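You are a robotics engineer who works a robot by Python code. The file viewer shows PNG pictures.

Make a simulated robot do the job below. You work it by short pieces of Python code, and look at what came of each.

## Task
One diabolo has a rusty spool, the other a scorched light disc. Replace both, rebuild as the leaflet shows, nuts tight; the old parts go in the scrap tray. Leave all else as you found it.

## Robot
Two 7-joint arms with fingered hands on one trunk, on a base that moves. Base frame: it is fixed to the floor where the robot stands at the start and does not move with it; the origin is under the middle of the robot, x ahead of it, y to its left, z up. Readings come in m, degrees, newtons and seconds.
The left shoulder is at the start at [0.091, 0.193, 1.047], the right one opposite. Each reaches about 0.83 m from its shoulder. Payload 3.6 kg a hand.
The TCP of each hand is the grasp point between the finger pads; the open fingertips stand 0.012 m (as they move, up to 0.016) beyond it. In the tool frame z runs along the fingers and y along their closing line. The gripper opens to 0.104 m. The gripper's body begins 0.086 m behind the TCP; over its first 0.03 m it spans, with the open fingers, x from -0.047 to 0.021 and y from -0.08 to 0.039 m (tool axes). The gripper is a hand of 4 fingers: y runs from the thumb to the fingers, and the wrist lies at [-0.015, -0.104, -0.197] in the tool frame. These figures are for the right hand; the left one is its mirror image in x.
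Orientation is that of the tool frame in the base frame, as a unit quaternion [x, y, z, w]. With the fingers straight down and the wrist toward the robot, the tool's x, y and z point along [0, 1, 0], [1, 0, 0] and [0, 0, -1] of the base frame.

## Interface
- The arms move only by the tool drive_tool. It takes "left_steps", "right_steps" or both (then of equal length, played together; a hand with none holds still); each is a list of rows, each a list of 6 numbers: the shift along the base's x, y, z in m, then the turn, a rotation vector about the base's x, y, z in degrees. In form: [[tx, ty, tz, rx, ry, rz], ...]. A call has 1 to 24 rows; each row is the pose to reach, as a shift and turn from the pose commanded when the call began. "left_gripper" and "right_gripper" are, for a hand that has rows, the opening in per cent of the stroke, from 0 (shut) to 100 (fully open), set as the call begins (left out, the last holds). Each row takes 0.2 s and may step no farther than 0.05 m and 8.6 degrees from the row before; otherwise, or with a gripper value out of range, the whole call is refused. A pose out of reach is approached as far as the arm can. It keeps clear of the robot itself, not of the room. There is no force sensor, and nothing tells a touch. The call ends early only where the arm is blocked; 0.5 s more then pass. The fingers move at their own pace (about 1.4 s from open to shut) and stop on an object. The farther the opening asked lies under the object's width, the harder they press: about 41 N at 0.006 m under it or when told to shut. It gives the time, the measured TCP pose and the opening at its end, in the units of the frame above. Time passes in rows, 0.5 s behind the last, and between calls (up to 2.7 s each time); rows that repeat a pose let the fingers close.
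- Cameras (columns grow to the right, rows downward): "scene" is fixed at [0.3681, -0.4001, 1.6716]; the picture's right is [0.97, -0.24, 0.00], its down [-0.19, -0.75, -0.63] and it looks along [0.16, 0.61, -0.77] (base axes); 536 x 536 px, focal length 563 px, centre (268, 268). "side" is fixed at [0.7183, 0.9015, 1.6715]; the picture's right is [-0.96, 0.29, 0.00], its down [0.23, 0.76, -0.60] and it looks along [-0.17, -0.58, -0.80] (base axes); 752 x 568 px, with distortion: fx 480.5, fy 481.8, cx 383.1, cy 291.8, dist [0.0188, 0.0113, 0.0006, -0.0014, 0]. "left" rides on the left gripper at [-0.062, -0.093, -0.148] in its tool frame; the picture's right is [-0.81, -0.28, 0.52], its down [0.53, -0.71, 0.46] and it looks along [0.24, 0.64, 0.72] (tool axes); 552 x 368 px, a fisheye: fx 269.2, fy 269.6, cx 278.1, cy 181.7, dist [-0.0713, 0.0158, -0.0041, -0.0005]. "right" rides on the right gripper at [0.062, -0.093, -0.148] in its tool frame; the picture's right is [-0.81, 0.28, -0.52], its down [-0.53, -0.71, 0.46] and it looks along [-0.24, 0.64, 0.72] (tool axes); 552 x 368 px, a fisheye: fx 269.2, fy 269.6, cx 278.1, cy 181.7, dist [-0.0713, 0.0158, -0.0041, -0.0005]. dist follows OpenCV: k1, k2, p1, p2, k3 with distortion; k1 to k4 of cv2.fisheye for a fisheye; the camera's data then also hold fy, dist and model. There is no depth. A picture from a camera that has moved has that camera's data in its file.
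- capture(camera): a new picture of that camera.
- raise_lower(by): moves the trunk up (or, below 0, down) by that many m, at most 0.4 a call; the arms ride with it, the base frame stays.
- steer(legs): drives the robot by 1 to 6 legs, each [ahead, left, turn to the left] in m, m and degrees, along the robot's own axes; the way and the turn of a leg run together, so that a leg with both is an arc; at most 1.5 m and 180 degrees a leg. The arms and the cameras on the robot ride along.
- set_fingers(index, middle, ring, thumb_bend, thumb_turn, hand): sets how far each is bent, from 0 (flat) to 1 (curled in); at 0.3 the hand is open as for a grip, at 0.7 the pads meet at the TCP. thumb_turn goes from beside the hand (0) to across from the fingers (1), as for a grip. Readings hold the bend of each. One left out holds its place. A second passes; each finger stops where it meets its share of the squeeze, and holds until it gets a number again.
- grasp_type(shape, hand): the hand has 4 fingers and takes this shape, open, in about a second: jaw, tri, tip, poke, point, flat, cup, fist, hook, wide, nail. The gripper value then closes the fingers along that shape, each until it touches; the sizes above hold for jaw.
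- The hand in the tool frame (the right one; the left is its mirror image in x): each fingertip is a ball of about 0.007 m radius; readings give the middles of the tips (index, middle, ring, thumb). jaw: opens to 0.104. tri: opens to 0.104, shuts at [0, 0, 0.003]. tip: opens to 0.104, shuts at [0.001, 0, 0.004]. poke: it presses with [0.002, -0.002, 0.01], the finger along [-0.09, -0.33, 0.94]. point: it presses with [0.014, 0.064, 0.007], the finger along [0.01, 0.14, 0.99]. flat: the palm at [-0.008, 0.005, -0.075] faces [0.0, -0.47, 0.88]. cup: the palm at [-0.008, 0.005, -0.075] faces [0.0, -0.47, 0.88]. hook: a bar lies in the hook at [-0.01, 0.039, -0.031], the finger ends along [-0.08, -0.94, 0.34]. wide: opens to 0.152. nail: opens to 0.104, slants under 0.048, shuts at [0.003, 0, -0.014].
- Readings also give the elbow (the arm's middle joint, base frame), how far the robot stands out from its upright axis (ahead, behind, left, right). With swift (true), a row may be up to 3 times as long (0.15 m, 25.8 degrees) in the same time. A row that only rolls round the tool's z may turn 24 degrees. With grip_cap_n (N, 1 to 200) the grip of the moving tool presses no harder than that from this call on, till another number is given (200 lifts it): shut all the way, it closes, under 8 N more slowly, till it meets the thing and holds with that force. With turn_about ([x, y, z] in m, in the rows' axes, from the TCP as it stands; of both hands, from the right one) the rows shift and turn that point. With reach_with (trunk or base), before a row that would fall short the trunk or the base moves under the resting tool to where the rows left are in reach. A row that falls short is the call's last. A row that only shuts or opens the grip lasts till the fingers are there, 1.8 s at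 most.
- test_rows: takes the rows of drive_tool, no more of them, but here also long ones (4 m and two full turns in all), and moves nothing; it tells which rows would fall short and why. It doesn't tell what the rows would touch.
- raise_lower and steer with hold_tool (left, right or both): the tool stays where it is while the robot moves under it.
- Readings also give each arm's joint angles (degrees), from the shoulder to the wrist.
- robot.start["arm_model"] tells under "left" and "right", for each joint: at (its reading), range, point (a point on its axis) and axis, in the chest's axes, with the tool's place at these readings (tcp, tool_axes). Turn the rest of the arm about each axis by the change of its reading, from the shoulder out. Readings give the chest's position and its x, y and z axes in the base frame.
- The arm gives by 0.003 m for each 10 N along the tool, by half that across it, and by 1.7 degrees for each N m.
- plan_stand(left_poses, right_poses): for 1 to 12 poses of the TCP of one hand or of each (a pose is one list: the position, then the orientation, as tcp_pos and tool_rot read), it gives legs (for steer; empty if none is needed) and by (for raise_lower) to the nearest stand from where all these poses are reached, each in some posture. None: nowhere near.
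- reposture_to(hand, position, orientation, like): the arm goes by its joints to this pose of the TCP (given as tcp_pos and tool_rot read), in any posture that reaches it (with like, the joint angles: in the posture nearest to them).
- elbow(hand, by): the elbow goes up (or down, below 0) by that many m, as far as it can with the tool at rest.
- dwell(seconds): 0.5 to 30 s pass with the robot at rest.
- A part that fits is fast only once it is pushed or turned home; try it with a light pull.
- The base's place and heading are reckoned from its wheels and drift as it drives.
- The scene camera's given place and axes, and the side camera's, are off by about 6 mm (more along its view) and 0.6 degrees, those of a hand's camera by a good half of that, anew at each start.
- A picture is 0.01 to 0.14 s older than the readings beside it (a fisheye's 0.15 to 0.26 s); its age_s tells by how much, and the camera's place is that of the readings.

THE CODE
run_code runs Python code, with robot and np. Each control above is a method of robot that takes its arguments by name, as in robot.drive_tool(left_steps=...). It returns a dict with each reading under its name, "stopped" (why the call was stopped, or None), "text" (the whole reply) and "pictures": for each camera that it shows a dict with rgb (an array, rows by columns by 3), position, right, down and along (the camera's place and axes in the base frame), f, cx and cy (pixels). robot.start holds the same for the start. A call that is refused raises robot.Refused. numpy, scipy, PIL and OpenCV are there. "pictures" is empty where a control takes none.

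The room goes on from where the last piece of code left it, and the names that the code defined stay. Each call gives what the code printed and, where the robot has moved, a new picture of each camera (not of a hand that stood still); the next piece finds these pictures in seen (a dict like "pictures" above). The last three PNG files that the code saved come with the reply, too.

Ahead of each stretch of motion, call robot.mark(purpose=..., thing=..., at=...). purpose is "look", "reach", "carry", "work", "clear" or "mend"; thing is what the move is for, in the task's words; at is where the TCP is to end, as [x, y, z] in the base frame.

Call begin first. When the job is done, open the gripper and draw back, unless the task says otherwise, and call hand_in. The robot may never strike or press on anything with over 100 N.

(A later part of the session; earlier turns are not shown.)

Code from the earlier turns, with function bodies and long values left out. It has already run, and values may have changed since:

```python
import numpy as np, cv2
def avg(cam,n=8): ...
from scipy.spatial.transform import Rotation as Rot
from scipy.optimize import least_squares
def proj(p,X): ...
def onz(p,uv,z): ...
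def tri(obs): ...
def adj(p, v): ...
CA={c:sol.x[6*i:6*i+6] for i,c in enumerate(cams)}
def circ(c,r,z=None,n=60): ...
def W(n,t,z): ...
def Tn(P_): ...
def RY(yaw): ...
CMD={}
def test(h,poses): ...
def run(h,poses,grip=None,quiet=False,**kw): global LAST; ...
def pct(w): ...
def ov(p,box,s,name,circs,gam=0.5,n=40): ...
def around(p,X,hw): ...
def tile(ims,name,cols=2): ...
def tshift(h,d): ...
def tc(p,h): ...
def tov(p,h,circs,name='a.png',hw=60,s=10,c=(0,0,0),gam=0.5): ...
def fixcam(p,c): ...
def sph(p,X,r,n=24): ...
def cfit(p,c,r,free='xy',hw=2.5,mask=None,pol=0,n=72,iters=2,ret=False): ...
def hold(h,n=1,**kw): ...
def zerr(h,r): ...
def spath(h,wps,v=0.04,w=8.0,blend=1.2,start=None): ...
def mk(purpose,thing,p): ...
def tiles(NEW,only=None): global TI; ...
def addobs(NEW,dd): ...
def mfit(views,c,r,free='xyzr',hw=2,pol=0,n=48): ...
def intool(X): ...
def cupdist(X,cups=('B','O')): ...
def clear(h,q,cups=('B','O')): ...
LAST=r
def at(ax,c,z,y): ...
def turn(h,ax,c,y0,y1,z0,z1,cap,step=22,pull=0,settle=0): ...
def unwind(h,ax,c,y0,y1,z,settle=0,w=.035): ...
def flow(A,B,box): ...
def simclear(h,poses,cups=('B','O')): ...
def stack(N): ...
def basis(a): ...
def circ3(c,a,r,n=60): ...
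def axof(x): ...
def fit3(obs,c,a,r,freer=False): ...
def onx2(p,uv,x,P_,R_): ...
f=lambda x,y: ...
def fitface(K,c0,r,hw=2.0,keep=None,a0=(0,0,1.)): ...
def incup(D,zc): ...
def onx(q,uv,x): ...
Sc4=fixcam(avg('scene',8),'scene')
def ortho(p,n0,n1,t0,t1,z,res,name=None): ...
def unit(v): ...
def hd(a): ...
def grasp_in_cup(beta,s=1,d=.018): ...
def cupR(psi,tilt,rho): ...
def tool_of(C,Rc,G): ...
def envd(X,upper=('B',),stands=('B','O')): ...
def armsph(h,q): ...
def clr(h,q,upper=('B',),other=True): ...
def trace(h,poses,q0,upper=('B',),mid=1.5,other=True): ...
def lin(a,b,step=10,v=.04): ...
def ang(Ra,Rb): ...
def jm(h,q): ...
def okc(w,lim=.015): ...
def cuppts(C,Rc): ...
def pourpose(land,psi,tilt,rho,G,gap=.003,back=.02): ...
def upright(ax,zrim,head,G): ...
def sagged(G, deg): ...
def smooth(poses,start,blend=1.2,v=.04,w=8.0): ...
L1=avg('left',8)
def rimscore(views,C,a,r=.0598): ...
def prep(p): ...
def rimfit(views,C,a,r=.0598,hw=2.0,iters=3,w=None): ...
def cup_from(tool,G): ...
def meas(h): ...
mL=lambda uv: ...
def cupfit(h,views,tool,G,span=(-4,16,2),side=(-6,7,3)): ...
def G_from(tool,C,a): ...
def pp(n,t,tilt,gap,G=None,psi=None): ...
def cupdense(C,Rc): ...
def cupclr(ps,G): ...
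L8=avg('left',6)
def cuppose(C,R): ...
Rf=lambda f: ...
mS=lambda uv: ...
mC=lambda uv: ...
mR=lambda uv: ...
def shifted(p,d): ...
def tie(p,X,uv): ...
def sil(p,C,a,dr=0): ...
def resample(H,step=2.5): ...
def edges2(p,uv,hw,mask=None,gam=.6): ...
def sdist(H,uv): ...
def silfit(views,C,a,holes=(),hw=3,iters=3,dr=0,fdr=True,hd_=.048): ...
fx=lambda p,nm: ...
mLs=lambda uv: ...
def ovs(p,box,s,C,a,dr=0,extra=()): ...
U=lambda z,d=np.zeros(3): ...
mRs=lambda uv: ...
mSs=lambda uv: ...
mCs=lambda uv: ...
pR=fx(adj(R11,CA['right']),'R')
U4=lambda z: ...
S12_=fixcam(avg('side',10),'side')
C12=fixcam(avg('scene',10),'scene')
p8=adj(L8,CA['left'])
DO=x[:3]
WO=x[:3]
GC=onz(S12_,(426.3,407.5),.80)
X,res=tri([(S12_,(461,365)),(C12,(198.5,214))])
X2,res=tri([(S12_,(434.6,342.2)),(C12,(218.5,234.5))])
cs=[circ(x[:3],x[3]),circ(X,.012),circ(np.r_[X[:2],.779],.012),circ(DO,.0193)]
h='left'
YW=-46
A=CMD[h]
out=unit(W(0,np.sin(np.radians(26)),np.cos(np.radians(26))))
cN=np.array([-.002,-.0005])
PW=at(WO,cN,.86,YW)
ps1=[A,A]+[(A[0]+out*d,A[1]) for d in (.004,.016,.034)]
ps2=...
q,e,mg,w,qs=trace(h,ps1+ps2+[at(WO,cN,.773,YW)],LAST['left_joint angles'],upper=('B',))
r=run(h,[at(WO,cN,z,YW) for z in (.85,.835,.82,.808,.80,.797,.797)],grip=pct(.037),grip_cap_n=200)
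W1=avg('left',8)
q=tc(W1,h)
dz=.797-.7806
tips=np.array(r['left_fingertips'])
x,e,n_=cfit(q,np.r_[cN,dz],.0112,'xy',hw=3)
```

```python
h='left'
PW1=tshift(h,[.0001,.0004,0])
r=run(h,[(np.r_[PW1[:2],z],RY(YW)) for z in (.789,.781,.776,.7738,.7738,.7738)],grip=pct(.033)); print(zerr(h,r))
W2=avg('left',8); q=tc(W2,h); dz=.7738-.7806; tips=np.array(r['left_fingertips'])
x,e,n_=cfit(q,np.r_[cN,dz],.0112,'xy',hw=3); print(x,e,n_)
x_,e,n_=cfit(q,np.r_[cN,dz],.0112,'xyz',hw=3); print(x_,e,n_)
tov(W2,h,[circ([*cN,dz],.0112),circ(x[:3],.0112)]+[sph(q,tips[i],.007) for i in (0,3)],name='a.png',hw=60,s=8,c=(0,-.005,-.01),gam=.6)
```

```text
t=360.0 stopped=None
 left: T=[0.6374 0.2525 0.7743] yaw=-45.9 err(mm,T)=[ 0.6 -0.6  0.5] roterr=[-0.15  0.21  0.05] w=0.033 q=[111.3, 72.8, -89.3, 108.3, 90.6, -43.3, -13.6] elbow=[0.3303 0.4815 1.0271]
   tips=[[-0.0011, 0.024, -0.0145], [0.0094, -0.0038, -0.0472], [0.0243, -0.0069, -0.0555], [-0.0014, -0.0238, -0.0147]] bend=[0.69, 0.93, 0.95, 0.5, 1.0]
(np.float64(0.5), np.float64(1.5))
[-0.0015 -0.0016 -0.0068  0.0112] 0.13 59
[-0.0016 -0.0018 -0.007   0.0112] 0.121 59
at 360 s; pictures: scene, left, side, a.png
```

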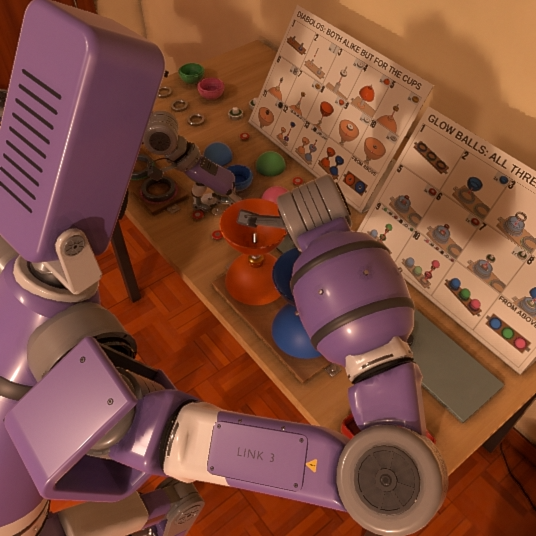

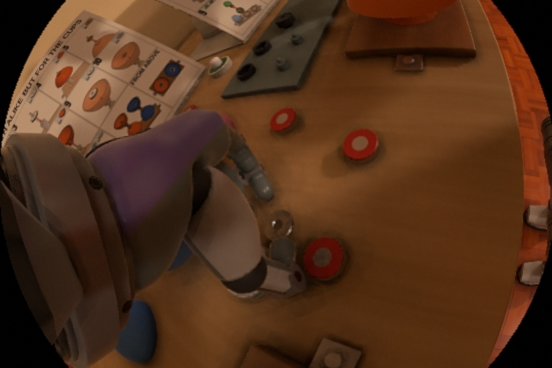

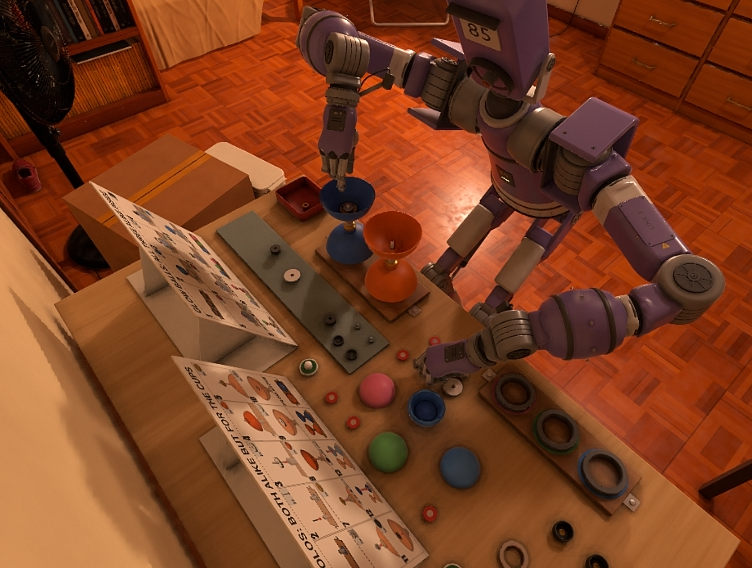

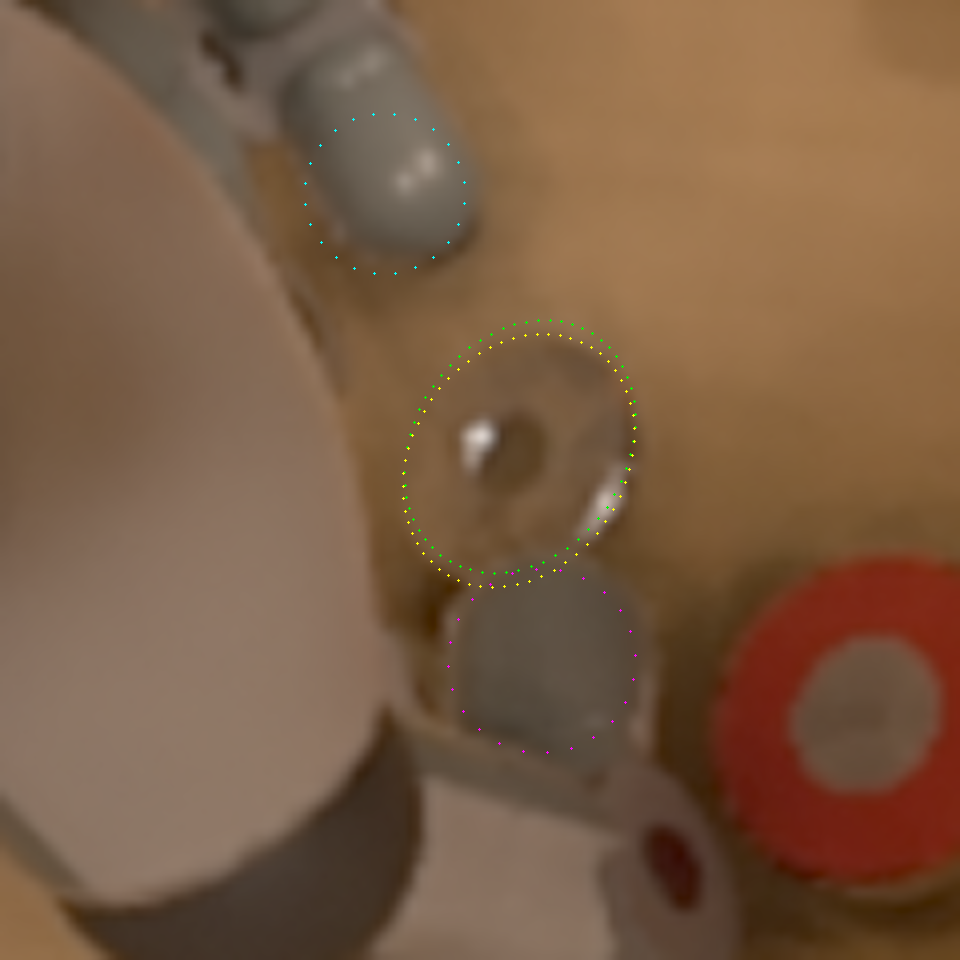

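```python
h='left'
PW2=tshift(h,[0,-.0012,0])
r=run(h,[(np.r_[PW2[:2],z],RY(YW)) for z in (.772,.772,.772)]); print(zerr(h,r))
W3=avg('left',6)
def hand_shift(A,B,h,pts):
    """how far the hand moved between two pictures, from table features; pts: (tool-frame X in A, halfwidth)"""
    qa=tc(A,h); obs=[]
    for X,hw in pts:
        u=proj(qa,X)[0]; b=(int(u[0]-hw),int(u[1]-hw),int(u[0]+hw),int(u[1]+hw)); obs.append((np.array(X),u+flow(A,B,b)))
    s=least_squares(lambda d:np.concatenate([proj(qa,X-d)[0]-uv for X,uv in obs]),np.zeros(3),x_scale=.001,diff_step=None)
    return np.round(s.x*1000,2),np.round(np.abs(s.fun).max(),2)
qa=tc(W2,h); FP=[(onz(qa,(360,145),-.011),14),(onz(qa,(285,120),-.011),12),(onz(qa,(323,258),-.012),14),(onz(qa,(335,357),-.009),9),(onz(qa,(410,63),-.009),10)]
print(hand_shift(W2,W3,h,FP))
```

```text
t=360.7 stopped=None
 left: T=[0.6362 0.253  0.7729] yaw=-45.9 err(mm,T)=[ 0.2 -0.9  0.9] roterr=[-0.02  0.11  0.05] w=0.033 q=[111.2, 73.0, -89.4, 108.6, 90.4, -43.0, -13.4] elbow=[0.3338 0.4824 1.0276]
   tips=[[-0.0011, 0.024, -0.0145], [0.0094, -0.0038, -0.0472], [0.0243, -0.0069, -0.0555], [-0.0014, -0.0238, -0.0147]] bend=[0.69, 0.93, 0.95, 0.5, 1.0]
(np.float64(0.9), np.float64(2.6))
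(array([-1.2 , -0.63,  0.85]), np.float64(0.2))
at 361 s; pictures: scene, side
```

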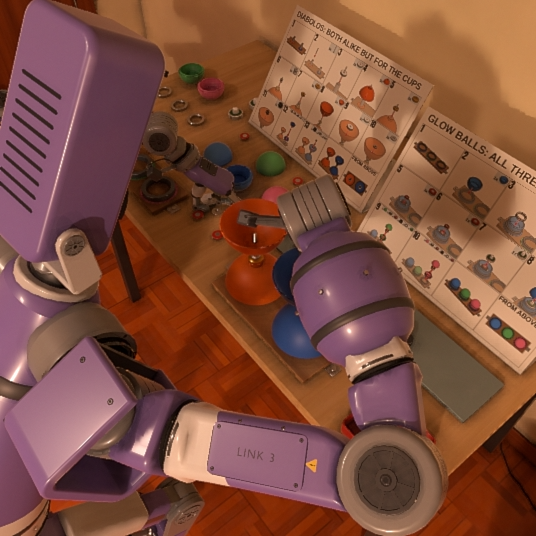

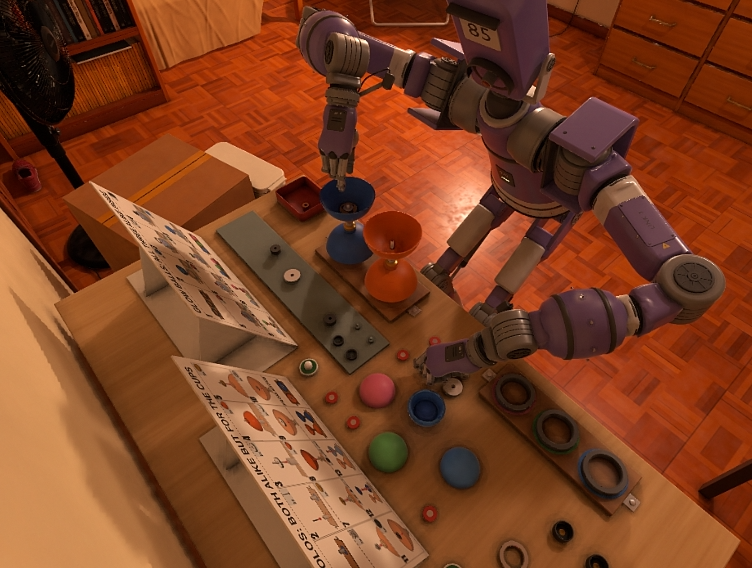

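```python
h='left'
PW3=tshift(h,[.0009,-.0003,0])
r=run(h,[(np.r_[PW3[:2],.7716],RY(YW))],quiet=True)
r=hold(h,3,grip=0,grip_cap_n=6); print(zerr(h,r),r['left_fingertips'],r['left_gripper_width'],r['t'])
W4=avg('left',3)
tov(W4,h,[circ([-.0016,0,-.008],.0112)],name='a.png',hw=60,s=8,c=(0,-.005,-.01),gam=.6)
```

```text
(np.float64(1.7), np.float64(2.8)) [[-0.0027, 0.0134, -0.0148], [0.0092, -0.0038, -0.0492], [0.0249, -0.0072, -0.0571], [-0.0031, -0.0166, -0.0147]] 0.0165 362.7
at 363 s; pictures: scene, left, side, a.png
```

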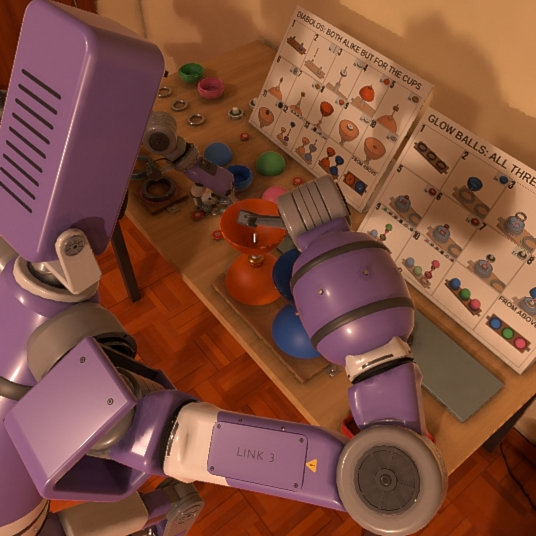

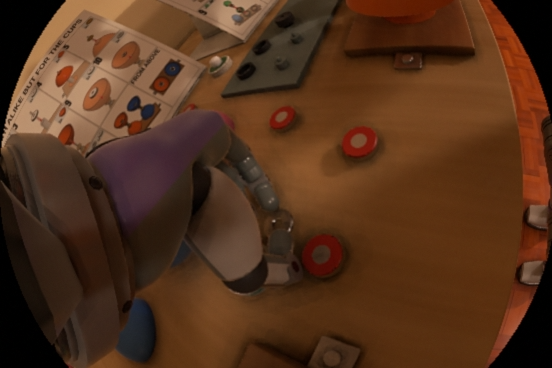

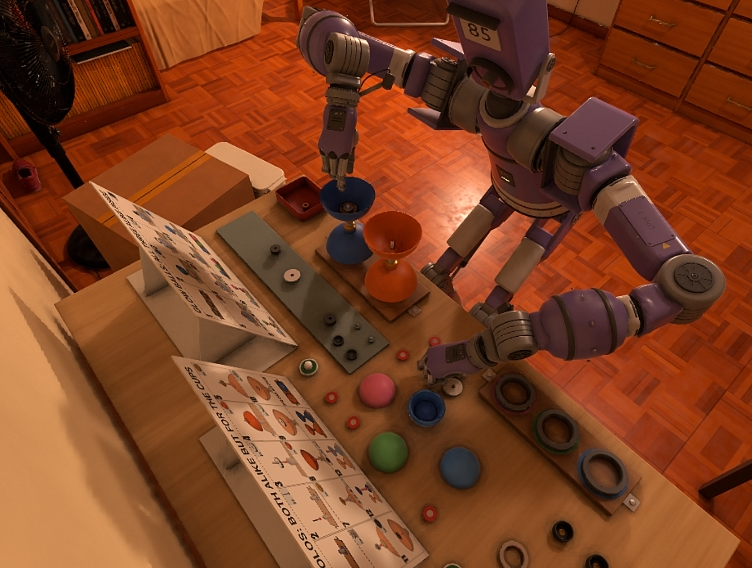

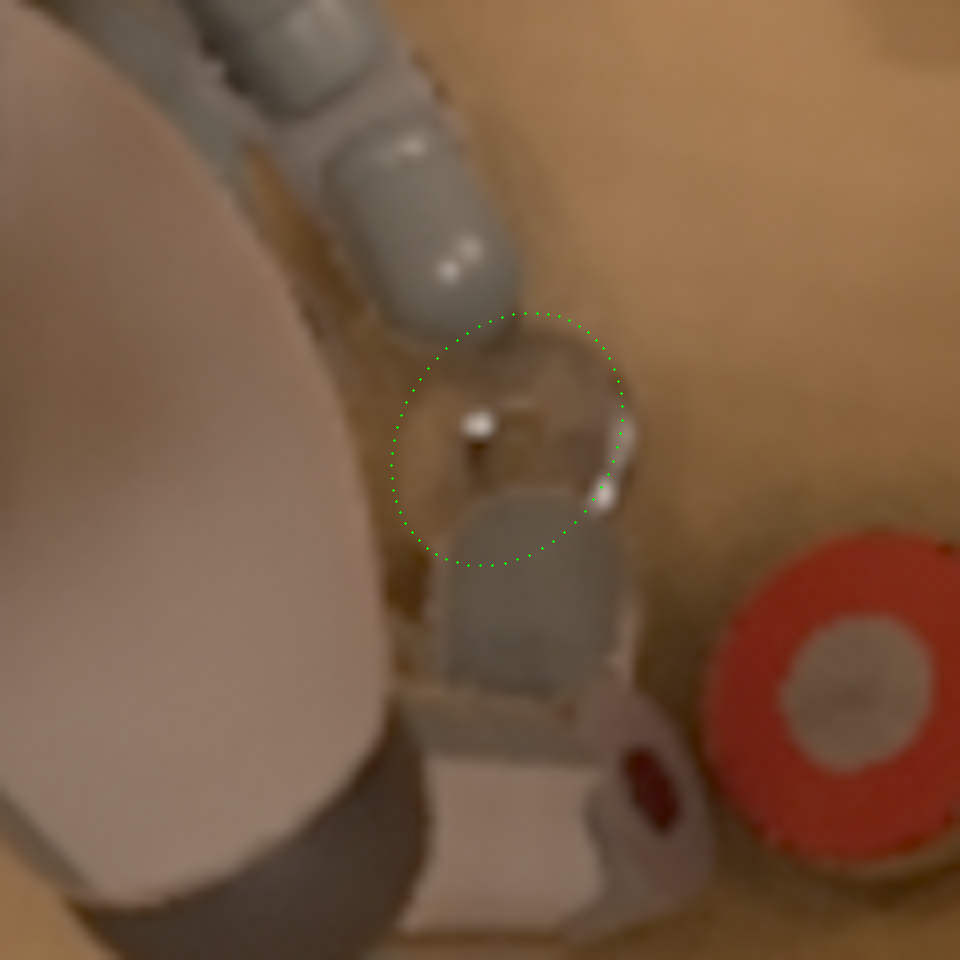

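```python
h='left'
mk('carry','washer',np.r_[DO[:2],.783])
r=run(h,[(np.r_[PW3[:2],z],RY(YW)) for z in (.776,.783,.791,.793,.793)]); print(zerr(h,r))
W5=avg('left',8); q=tc(W5,h)
x,e,n_=cfit(q,np.r_[-.002,-.001,-.009],.0112,'xy',hw=3,mask=lambda uv,i:uv[1]<229); print(x,e,n_)
tov(W5,h,[circ(x[:3],.0112)],name='a.png',hw=45,s=11,c=(0,-.003,-.01),gam=.6)
```

```text
t=364.0 stopped=None
 left: T=[0.6369 0.254  0.7928] yaw=-45.9 err(mm,T)=[ 0.5 -0.8 -0.2] roterr=[-0.02  0.11  0.05] w=0.0155 q=[112.6, 73.6, -87.7, 109.2, 91.7, -45.8, -13.4] elbow=[0.3287 0.4855 1.0326]
   tips=[[-0.0036, 0.0141, -0.0133], [0.009, -0.0027, -0.055], [0.0258, -0.0063, -0.0618], [-0.0031, -0.0166, -0.0147]] bend=[0.73, 0.98, 1.0, 0.5, 1.0]
(np.float64(-0.2), np.float64(-0.0))
[-0.0027 -0.0014 -0.009   0.0112] 0.079 42
at 364 s; pictures: scene, left, side, a.png
```

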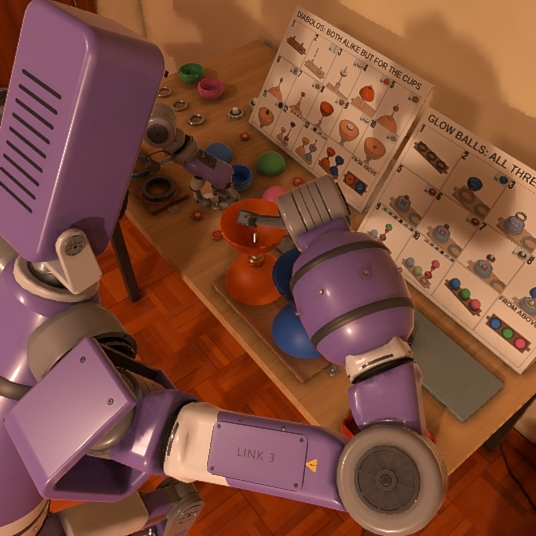

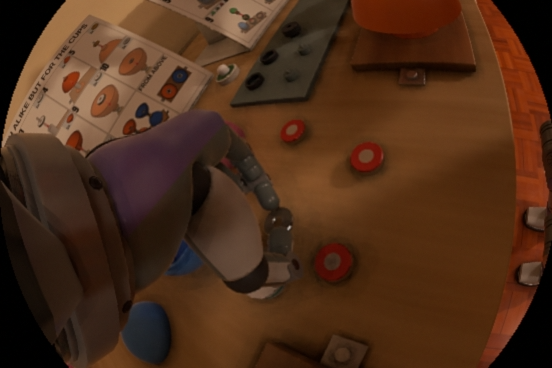

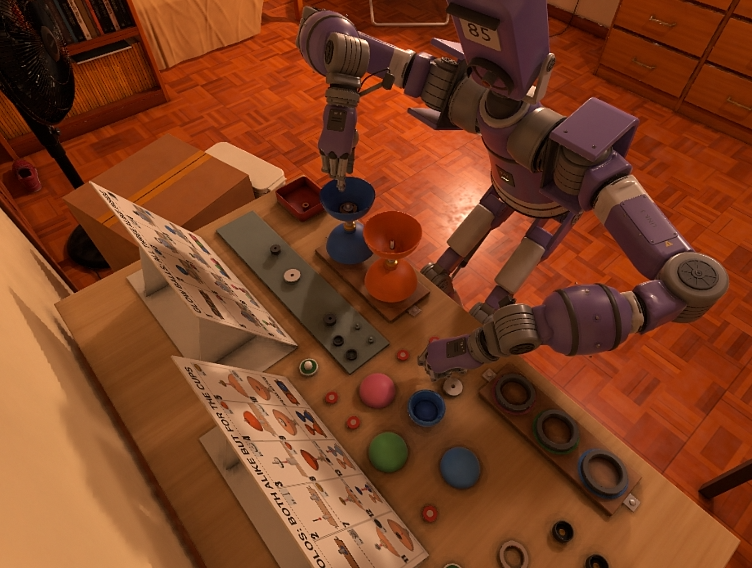

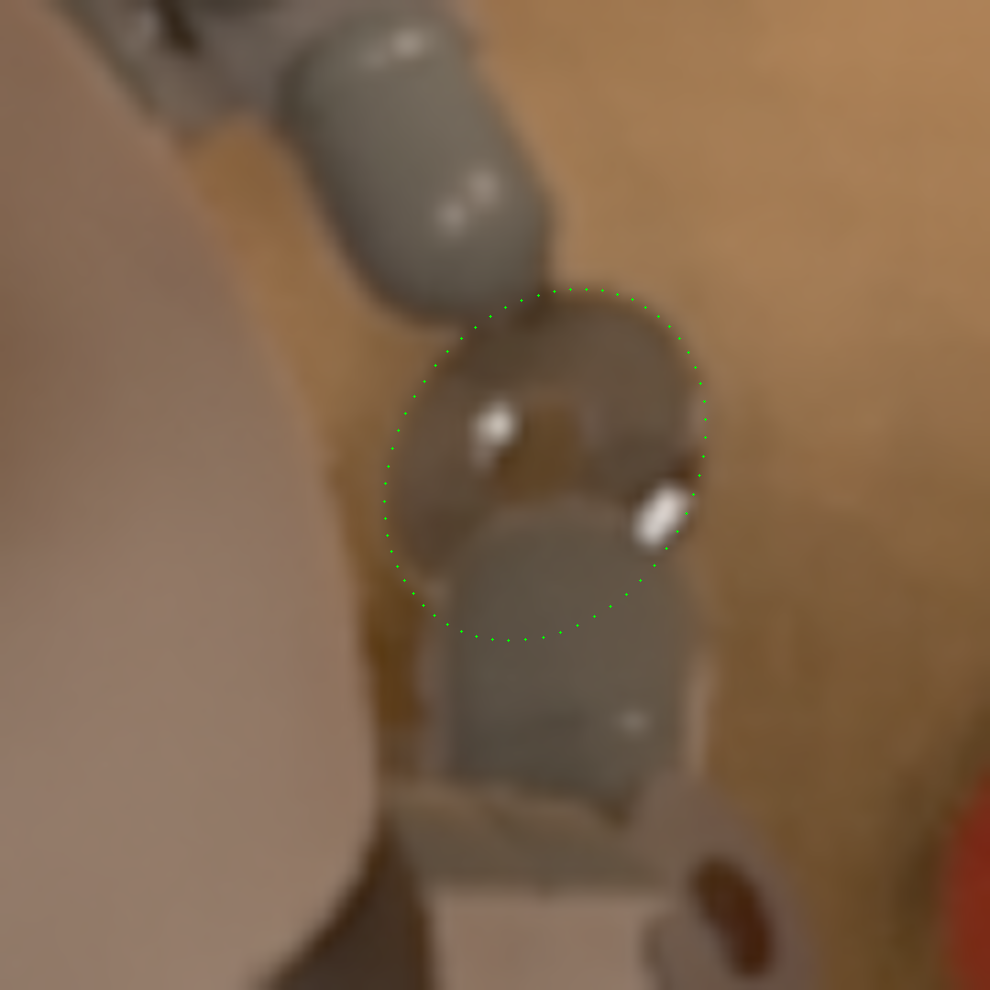

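```python
h='left'; YD=-80; cW=np.array([-.0027,-.0014])
ps=spath(h,[(at(DO,cW,.80,YD)[0],YD),(at(DO,cW,.787,YD)[0],YD,.012)]); ps+=[ps[-1]]*2
print(len(ps),trace(h,ps,LAST['left_joint angles'])[:4])
r=run(h,ps); print(zerr(h,r))
W6=avg('left',8); q=tc(W6,h); dz=.787-.7885
x,e,n_=cfit(q,np.r_[cW,-.009],.0112,'xy',hw=2,mask=lambda uv,i:uv[1]<229); print('washer',x,e,n_)
xd,e,n_=cfit(q,np.r_[cW,dz],.0192,'xy',hw=3,pol=-1,mask=lambda uv,i:not(uv[1]>232 and 266<uv[0]<300) and not(uv[1]<212 and uv[0]<284)); print('disc',xd,e,n_)
tov(W6,h,[circ(x[:3],.0112),circ(xd[:3],.0192),circ(xd[:3],.0035)],name='a.png',hw=45,s=11,c=(0,-.003,-.005),gam=.7)
```

```text
9 (array([104.8834,  65.6983, -75.5861,  86.7989, 115.9004, -68.3647, -67.2392]), np.float64(0.0), 36, {'table': 0.002, 'B': 0.295, 'O': 0.156, 'leaf': 0.19, 'tray': 0.515, 'balls': -0.002, 'arm': 0.354})
t=365.9 stopped=None
 left: T=[0.6429 0.2867 0.7872] yaw=-79.8 err(mm,T)=[-1.  -1.3  0.2] roterr=[-0.08  0.24  0.2 ] w=0.0151 q=[110.6, 66.0, -83.5, 86.4, 119.0, -66.3, -68.3] elbow=[0.3652 0.4642 1.0244]
   tips=[[-0.0036, 0.0141, -0.0133], [0.0087, -0.0035, -0.0539], [0.0251, -0.0061, -0.0608], [-0.0035, -0.0174, -0.0139]] bend=[0.73, 0.98, 0.99, 0.5, 1.0]
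(np.float64(0.2), np.float64(0.3))
washer [-0.0017 -0.0008 -0.009   0.0112] 0.188 38
disc [-0.0036 -0.0029 -0.0015  0.0192] 0.318 40
at 366 s; pictures: scene, left, side, a.png
```

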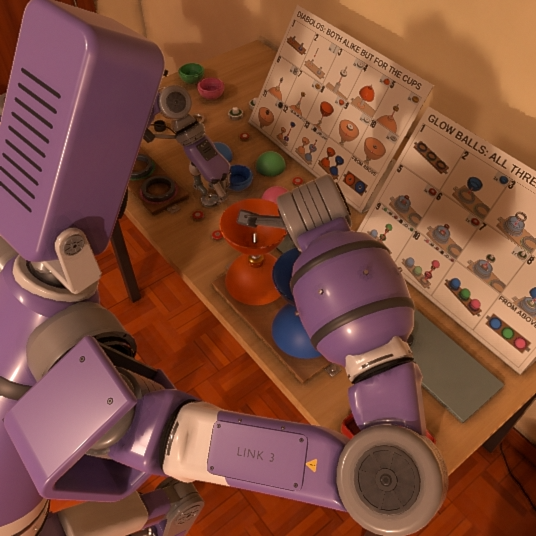

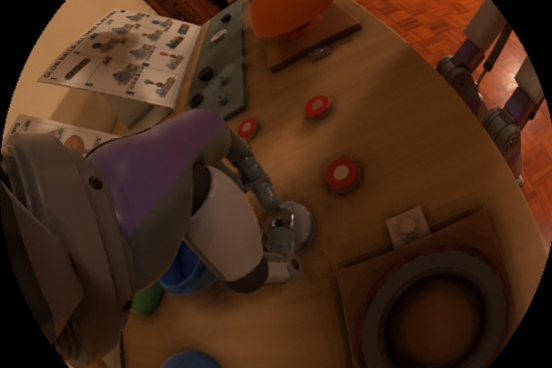

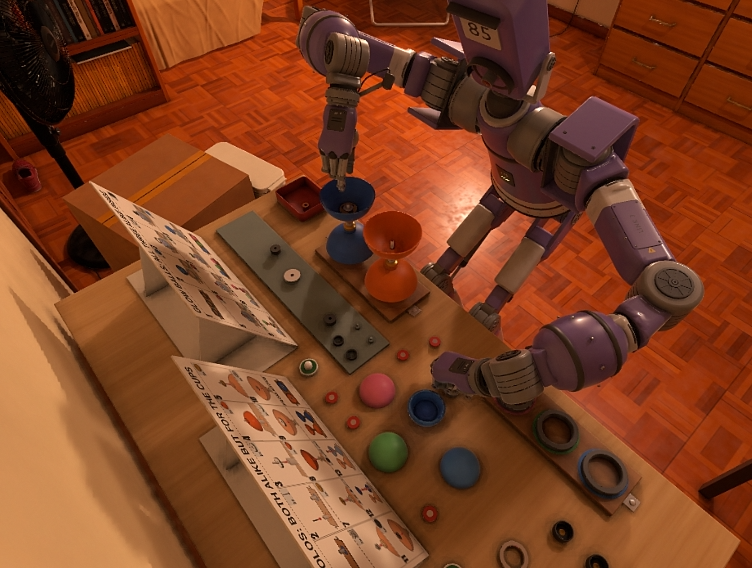

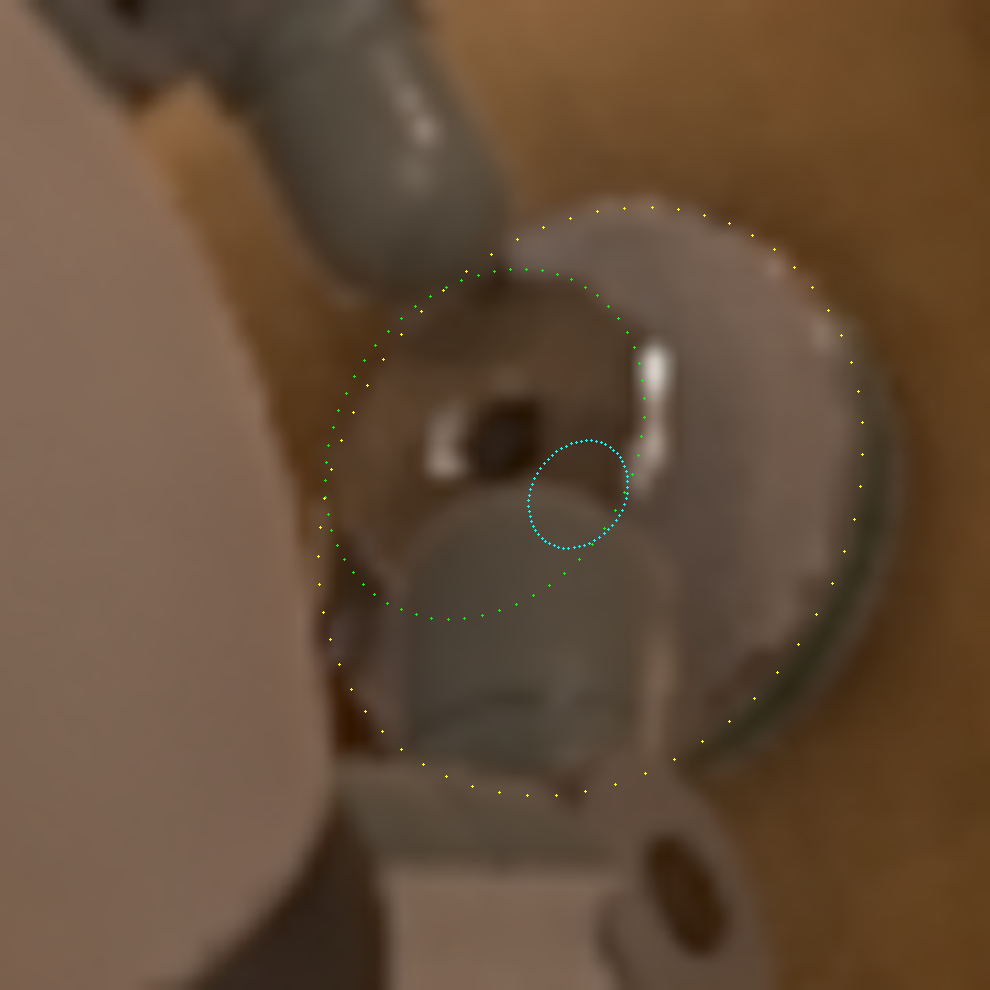

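```python
h='left'
P6=tshift(h,[-.0011,-.0017,0])
r=run(h,[(np.r_[P6[:2],z],RY(YD)) for z in (.785,.783,.783,.783)]); print(zerr(h,r))
W7=avg('left',10); q=tc(W7,h); dz=-.0055
print('washer in hand',flow(W5,W7,(268,207,298,229)),flow(W6,W7,(268,207,298,229)))
x,e,n_=cfit(q,np.r_[cW,-.009],.0112,'xy',hw=1.5,mask=lambda uv,i:uv[1]<229); print('washer',x,e,n_)
xd,e,n_=cfit(q,np.r_[cW,dz],.0192,'xy',hw=3,pol=-1,mask=lambda uv,i:not(uv[1]>232 and 266<uv[0]<300) and not(uv[1]<212 and uv[0]<284)); print('disc',xd,e,n_)
tov(W7,h,[circ(x[:3],.0112),circ(xd[:3],.0192),circ(xd[:3],.0035),circ(np.r_[xd[:2],-.0085],.0112)],name='a.png',hw=40,s=12,c=(0,-.003,-.007),gam=.6)
```

```text
t=366.8 stopped=None
 left: T=[0.6433 0.2899 0.783 ] yaw=-79.7 err(mm,T)=[0.8 0.5 0. ] roterr=[0.03 0.23 0.31] w=0.0151 q=[109.9, 66.2, -83.5, 86.3, 119.0, -66.0, -69.0] elbow=[0.3598 0.4691 1.0191]
   tips=[[-0.0036, 0.0141, -0.0133], [0.0087, -0.0035, -0.0539], [0.0251, -0.0061, -0.0608], [-0.0035, -0.0174, -0.0139]] bend=[0.73, 0.98, 0.99, 0.5, 1.0]
(np.float64(0.0), np.float64(-0.9))
washer in hand [0.03 0.13] [0.14 0.08]
washer [-0.0027 -0.0018 -0.009   0.0112] 0.281 39
disc [-0.0024  0.0004 -0.0055  0.0192] 0.342 28
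at 367 s; pictures: scene, left, side, a.png
```

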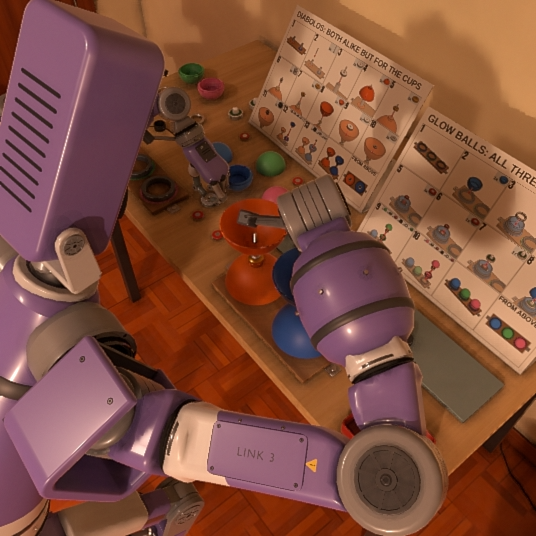

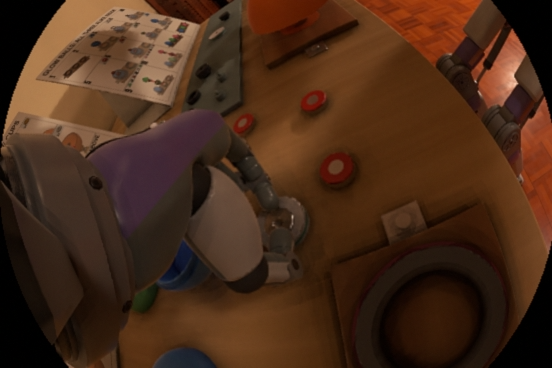

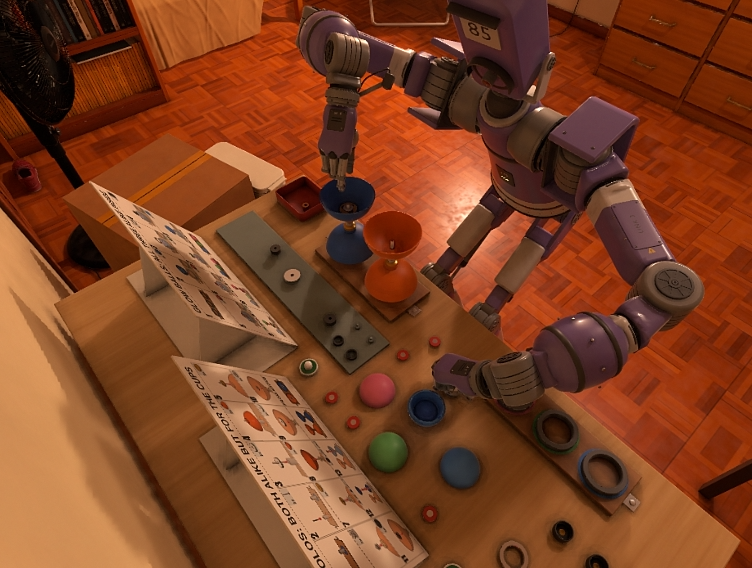

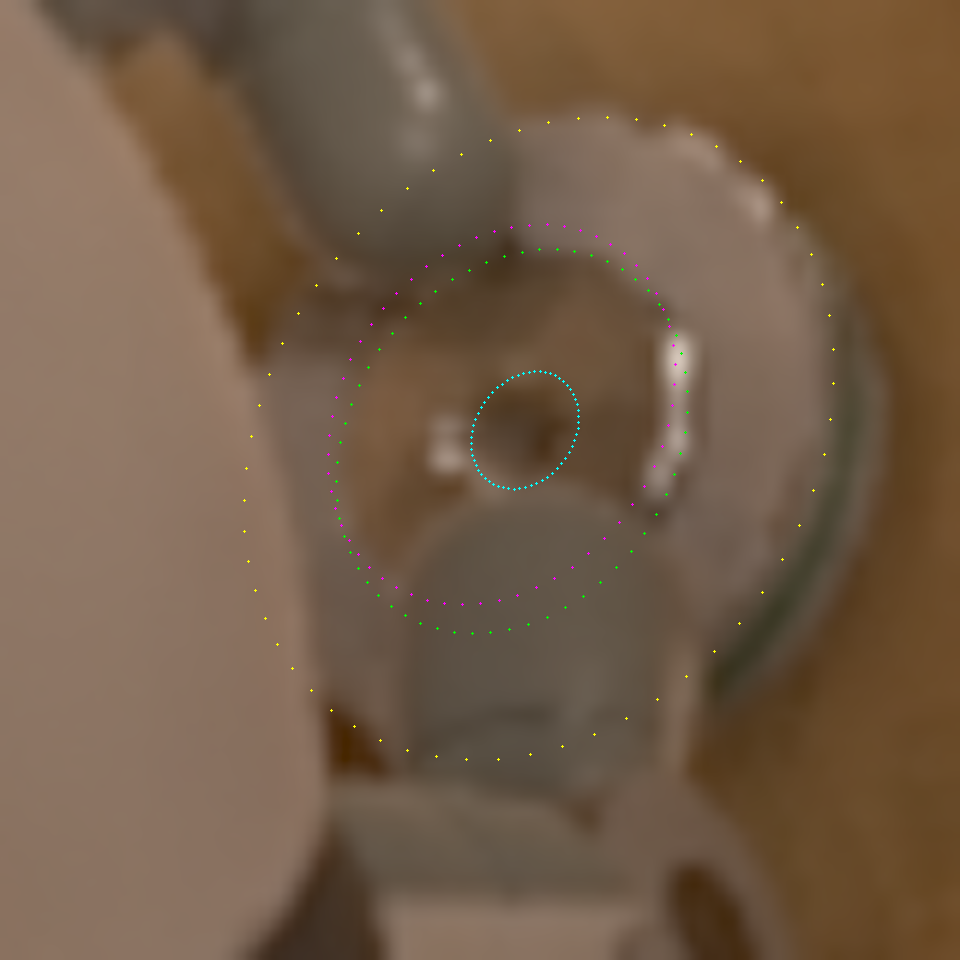

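```python
h='left'
P7=tshift(h,[.0001,.0011,0])
r=run(h,[(np.r_[P7[:2],.7822],RY(YD))]*3,quiet=True); print(zerr(h,r))
W8=avg('left',10); q=tc(W8,h)
qa=tc(W7,h); FP=[(onz(qa,(338,170),-.002),14),(onz(qa,(314,101),-.002),12),(onz(qa,(404,222),0),14),(onz(qa,(440,275),-.02),18)]
print('hand moved',hand_shift(W7,W8,h,FP))
dz=-.0062
xd,e,n_=cfit(q,np.r_[cW,dz],.0192,'xy',hw=3,pol=-1,mask=lambda uv,i:not(uv[1]>232 and 266<uv[0]<300) and not(uv[1]<212 and uv[0]<284)); print('disc',xd,e,n_)
tov(W8,h,[circ([-.0027,-.0016,-.009],.0112),circ(xd[:3],.0192),circ(xd[:3],.0035),circ(np.r_[xd[:2],-.0085],.0112)],name='a.png',hw=40,s=12,c=(0,-.003,-.007),gam=.6)
```

```text
(np.float64(0.2), np.float64(-0.1))
hand moved (array([-0.01,  1.28,  0.02]), np.float64(0.21))
disc [-0.0023 -0.0005 -0.0062  0.0192] 0.264 26
at 368 s; pictures: scene, side, a.png
```

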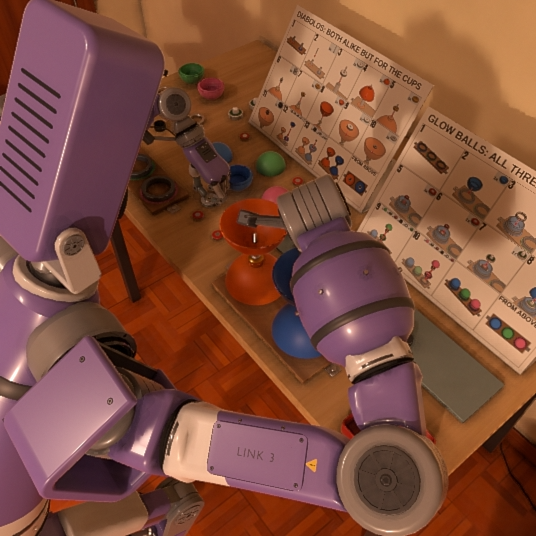

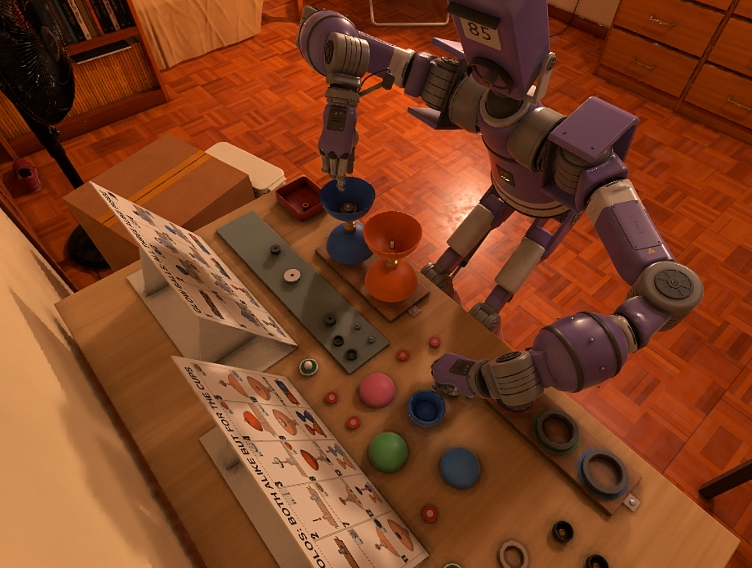

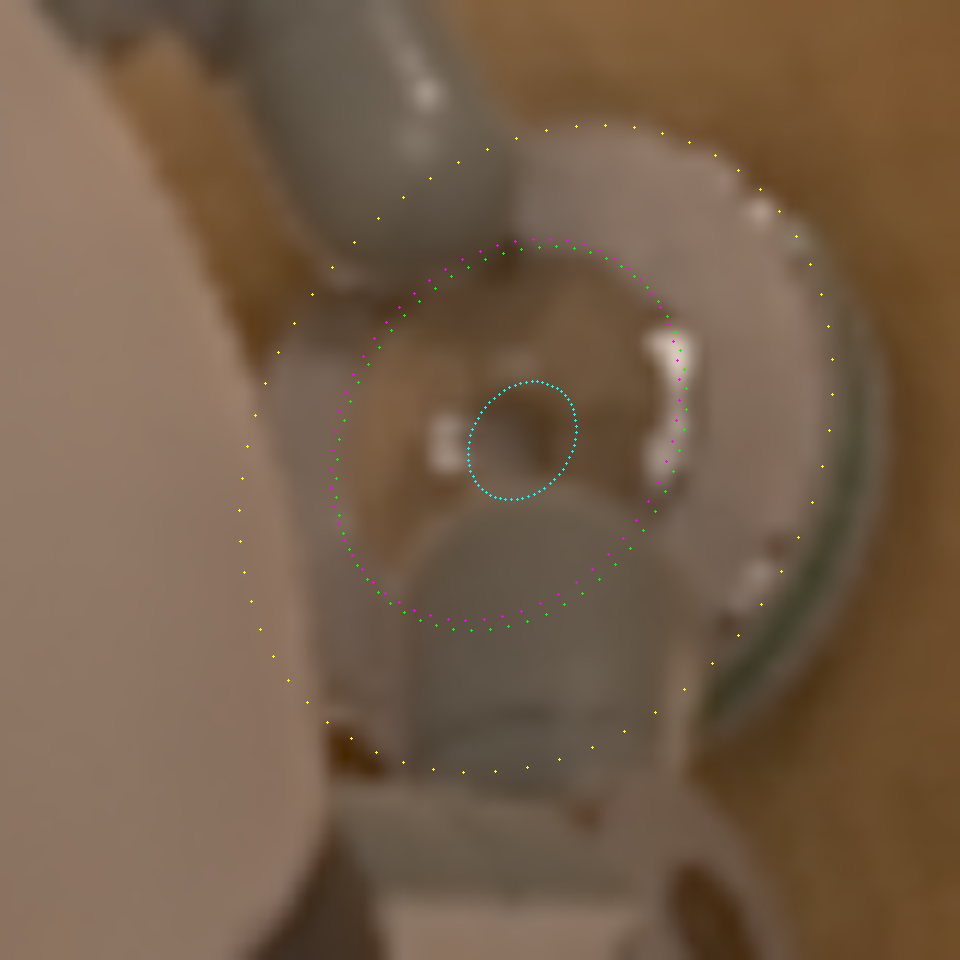

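```python
h='left'
mk('reach','light disc with washer',np.r_[P7[:2],.772])
r=run(h,[CMD[h]]*2+[(np.r_[P7[:2],.783],RY(YD))],grip=pct(.046),grip_cap_n=200); print(zerr(h,r))
def stack(Wp,h,c0,dz,rd=.0192,mask=None,name='a.png',hw=40,s=12,gam=.6):
    q=tc(Wp,h)
    xd,e,n_=cfit(q,np.r_[c0,dz],rd,'xy',hw=3,pol=-1,mask=mask); x,e2,n2=cfit(q,np.r_[xd[:2],dz-.0016],.0112,'xy',hw=3,mask=mask)
    print('disc',xd,e,n_,'washer',x,e2,n2,'offset mm',np.round((x-xd)[:2]*1000,2))
    tov(Wp,h,[circ(x[:3],.0112),circ(xd[:3],rd),circ(xd[:3],.003),circ(x[:3],.0035)],name=name,hw=hw,s=s,c=xd[:3],gam=gam); return xd,x
W9=avg('left',10); xd,xw=stack(W9,h,[-.0023,-.0008],-.0057,mask=lambda uv,i:not(uv[1]>243 and 266<uv[0]<300) and uv[0]>259)
```

```text
t=369.3 stopped=None
 left: T=[0.6432 0.289  0.781 ] yaw=-79.7 err(mm,T)=[ 0.4  0.6 -2. ] roterr=[0.03 0.23 0.31] w=0.0462 q=[109.8, 66.1, -83.5, 86.4, 118.9, -65.8, -68.9] elbow=[0.3637 0.4669 1.0225]
   tips=[[-0.001, 0.0293, -0.0135], [0.0094, -0.0032, -0.048], [0.0252, -0.007, -0.0564], [-0.0007, -0.0307, -0.0144]] bend=[0.61, 0.93, 0.95, 0.39, 1.0]
(np.float64(-2.0), np.float64(-1.7))
disc [-0.0013 -0.0004 -0.0057  0.0192] 0.143 44 washer [-0.0011 -0.0027 -0.0073  0.0112] 0.136 67 offset mm [ 0.2  -2.25]
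at 369 s; pictures: scene, left, side, a.png
```

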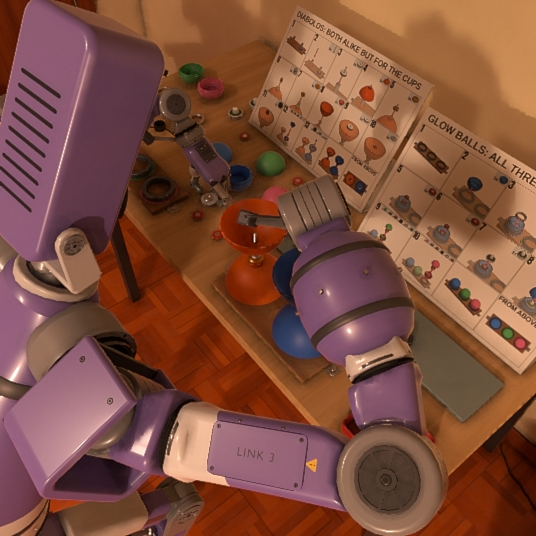

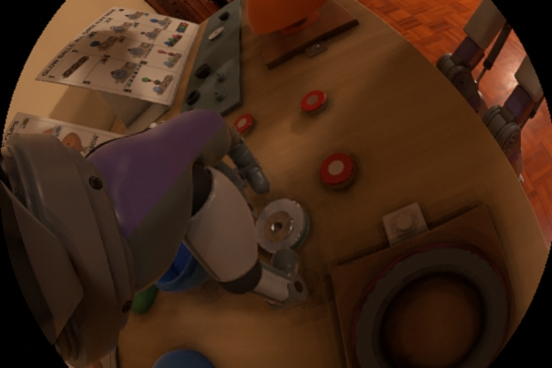

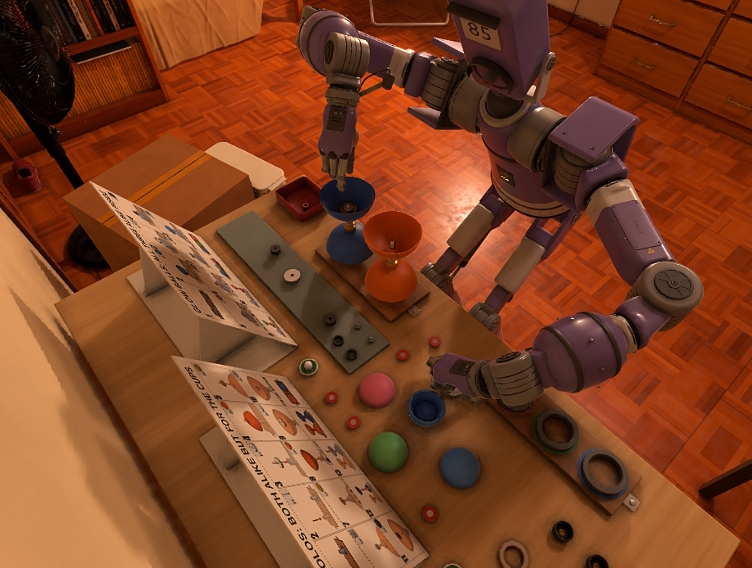

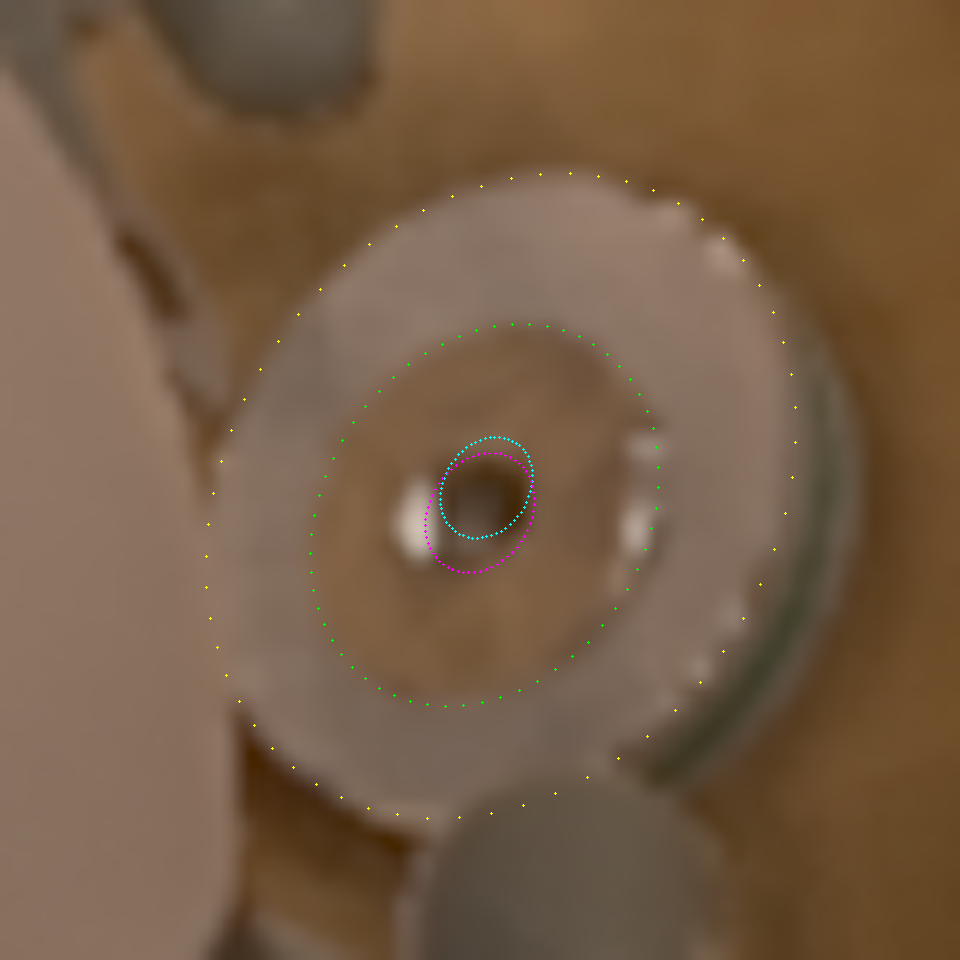

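```python
qa=tc(W8,h); FP=[(onz(qa,(338,171),-.002),14),(onz(qa,(314,102),-.002),12),(onz(qa,(404,223),0),14),(onz(qa,(440,275),-.02),18),(onz(qa,(350,272),-.008),12)]
print('W8->W9',hand_shift(W8,W9,h,FP),'W7->W8',hand_shift(W7,W8,h,FP),'W6->W7',hand_shift(W6,W7,h,[(X+[-.001,-.003,.004],hw) for X,hw in FP]))
q=tc(W9,h); m=lambda uv,i:not(uv[1]>243 and 266<uv[0]<300) and uv[0]>259
print(cfit(q,xd[:3],.0192,'xyr',hw=1.5,pol=-1,mask=m),cfit(q,xw[:3],.0112,'xyr',hw=1.5,mask=m))
for Wp,nm in ((W1,'W1'),(W2,'W2'),(W3,'W3')):
    q=tc(Wp,h); c0={'W1':[-.0014,.0004,.0164],'W2':[-.0015,-.0016,-.0068],'W3':[-.0003,-.001,-.0077]}[nm]
    print(nm,cfit(q,np.array(c0),.0112,'xyr',hw=1.5,mask=lambda uv,i:uv[1]<(238 if nm=='W1' else 233)))
```

```text
W8->W9 (array([-0.38,  0.34,  1.97]), np.float64(1.9)) W7->W8 (array([ 0.39,  1.04, -0.92]), np.float64(2.02)) W6->W7 (array([-0.87, -2.19,  5.19]), np.float64(0.5))
(array([-0.0013, -0.0005, -0.0057,  0.0193]), 0.117, 44) (array([-0.001 , -0.0027, -0.0073,  0.0112]), 0.124, 67)
W1 (array([-0.0013,  0.    ,  0.0164,  0.0115]), 0.093, 43)
W2 (array([-0.0014, -0.0017, -0.0068,  0.0113]), 0.146, 39)
W3 (array([-0.0006, -0.0009, -0.0077,  0.011 ]), 0.155, 43)
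at 369 s; pictures: none, as the robot has not moved
```

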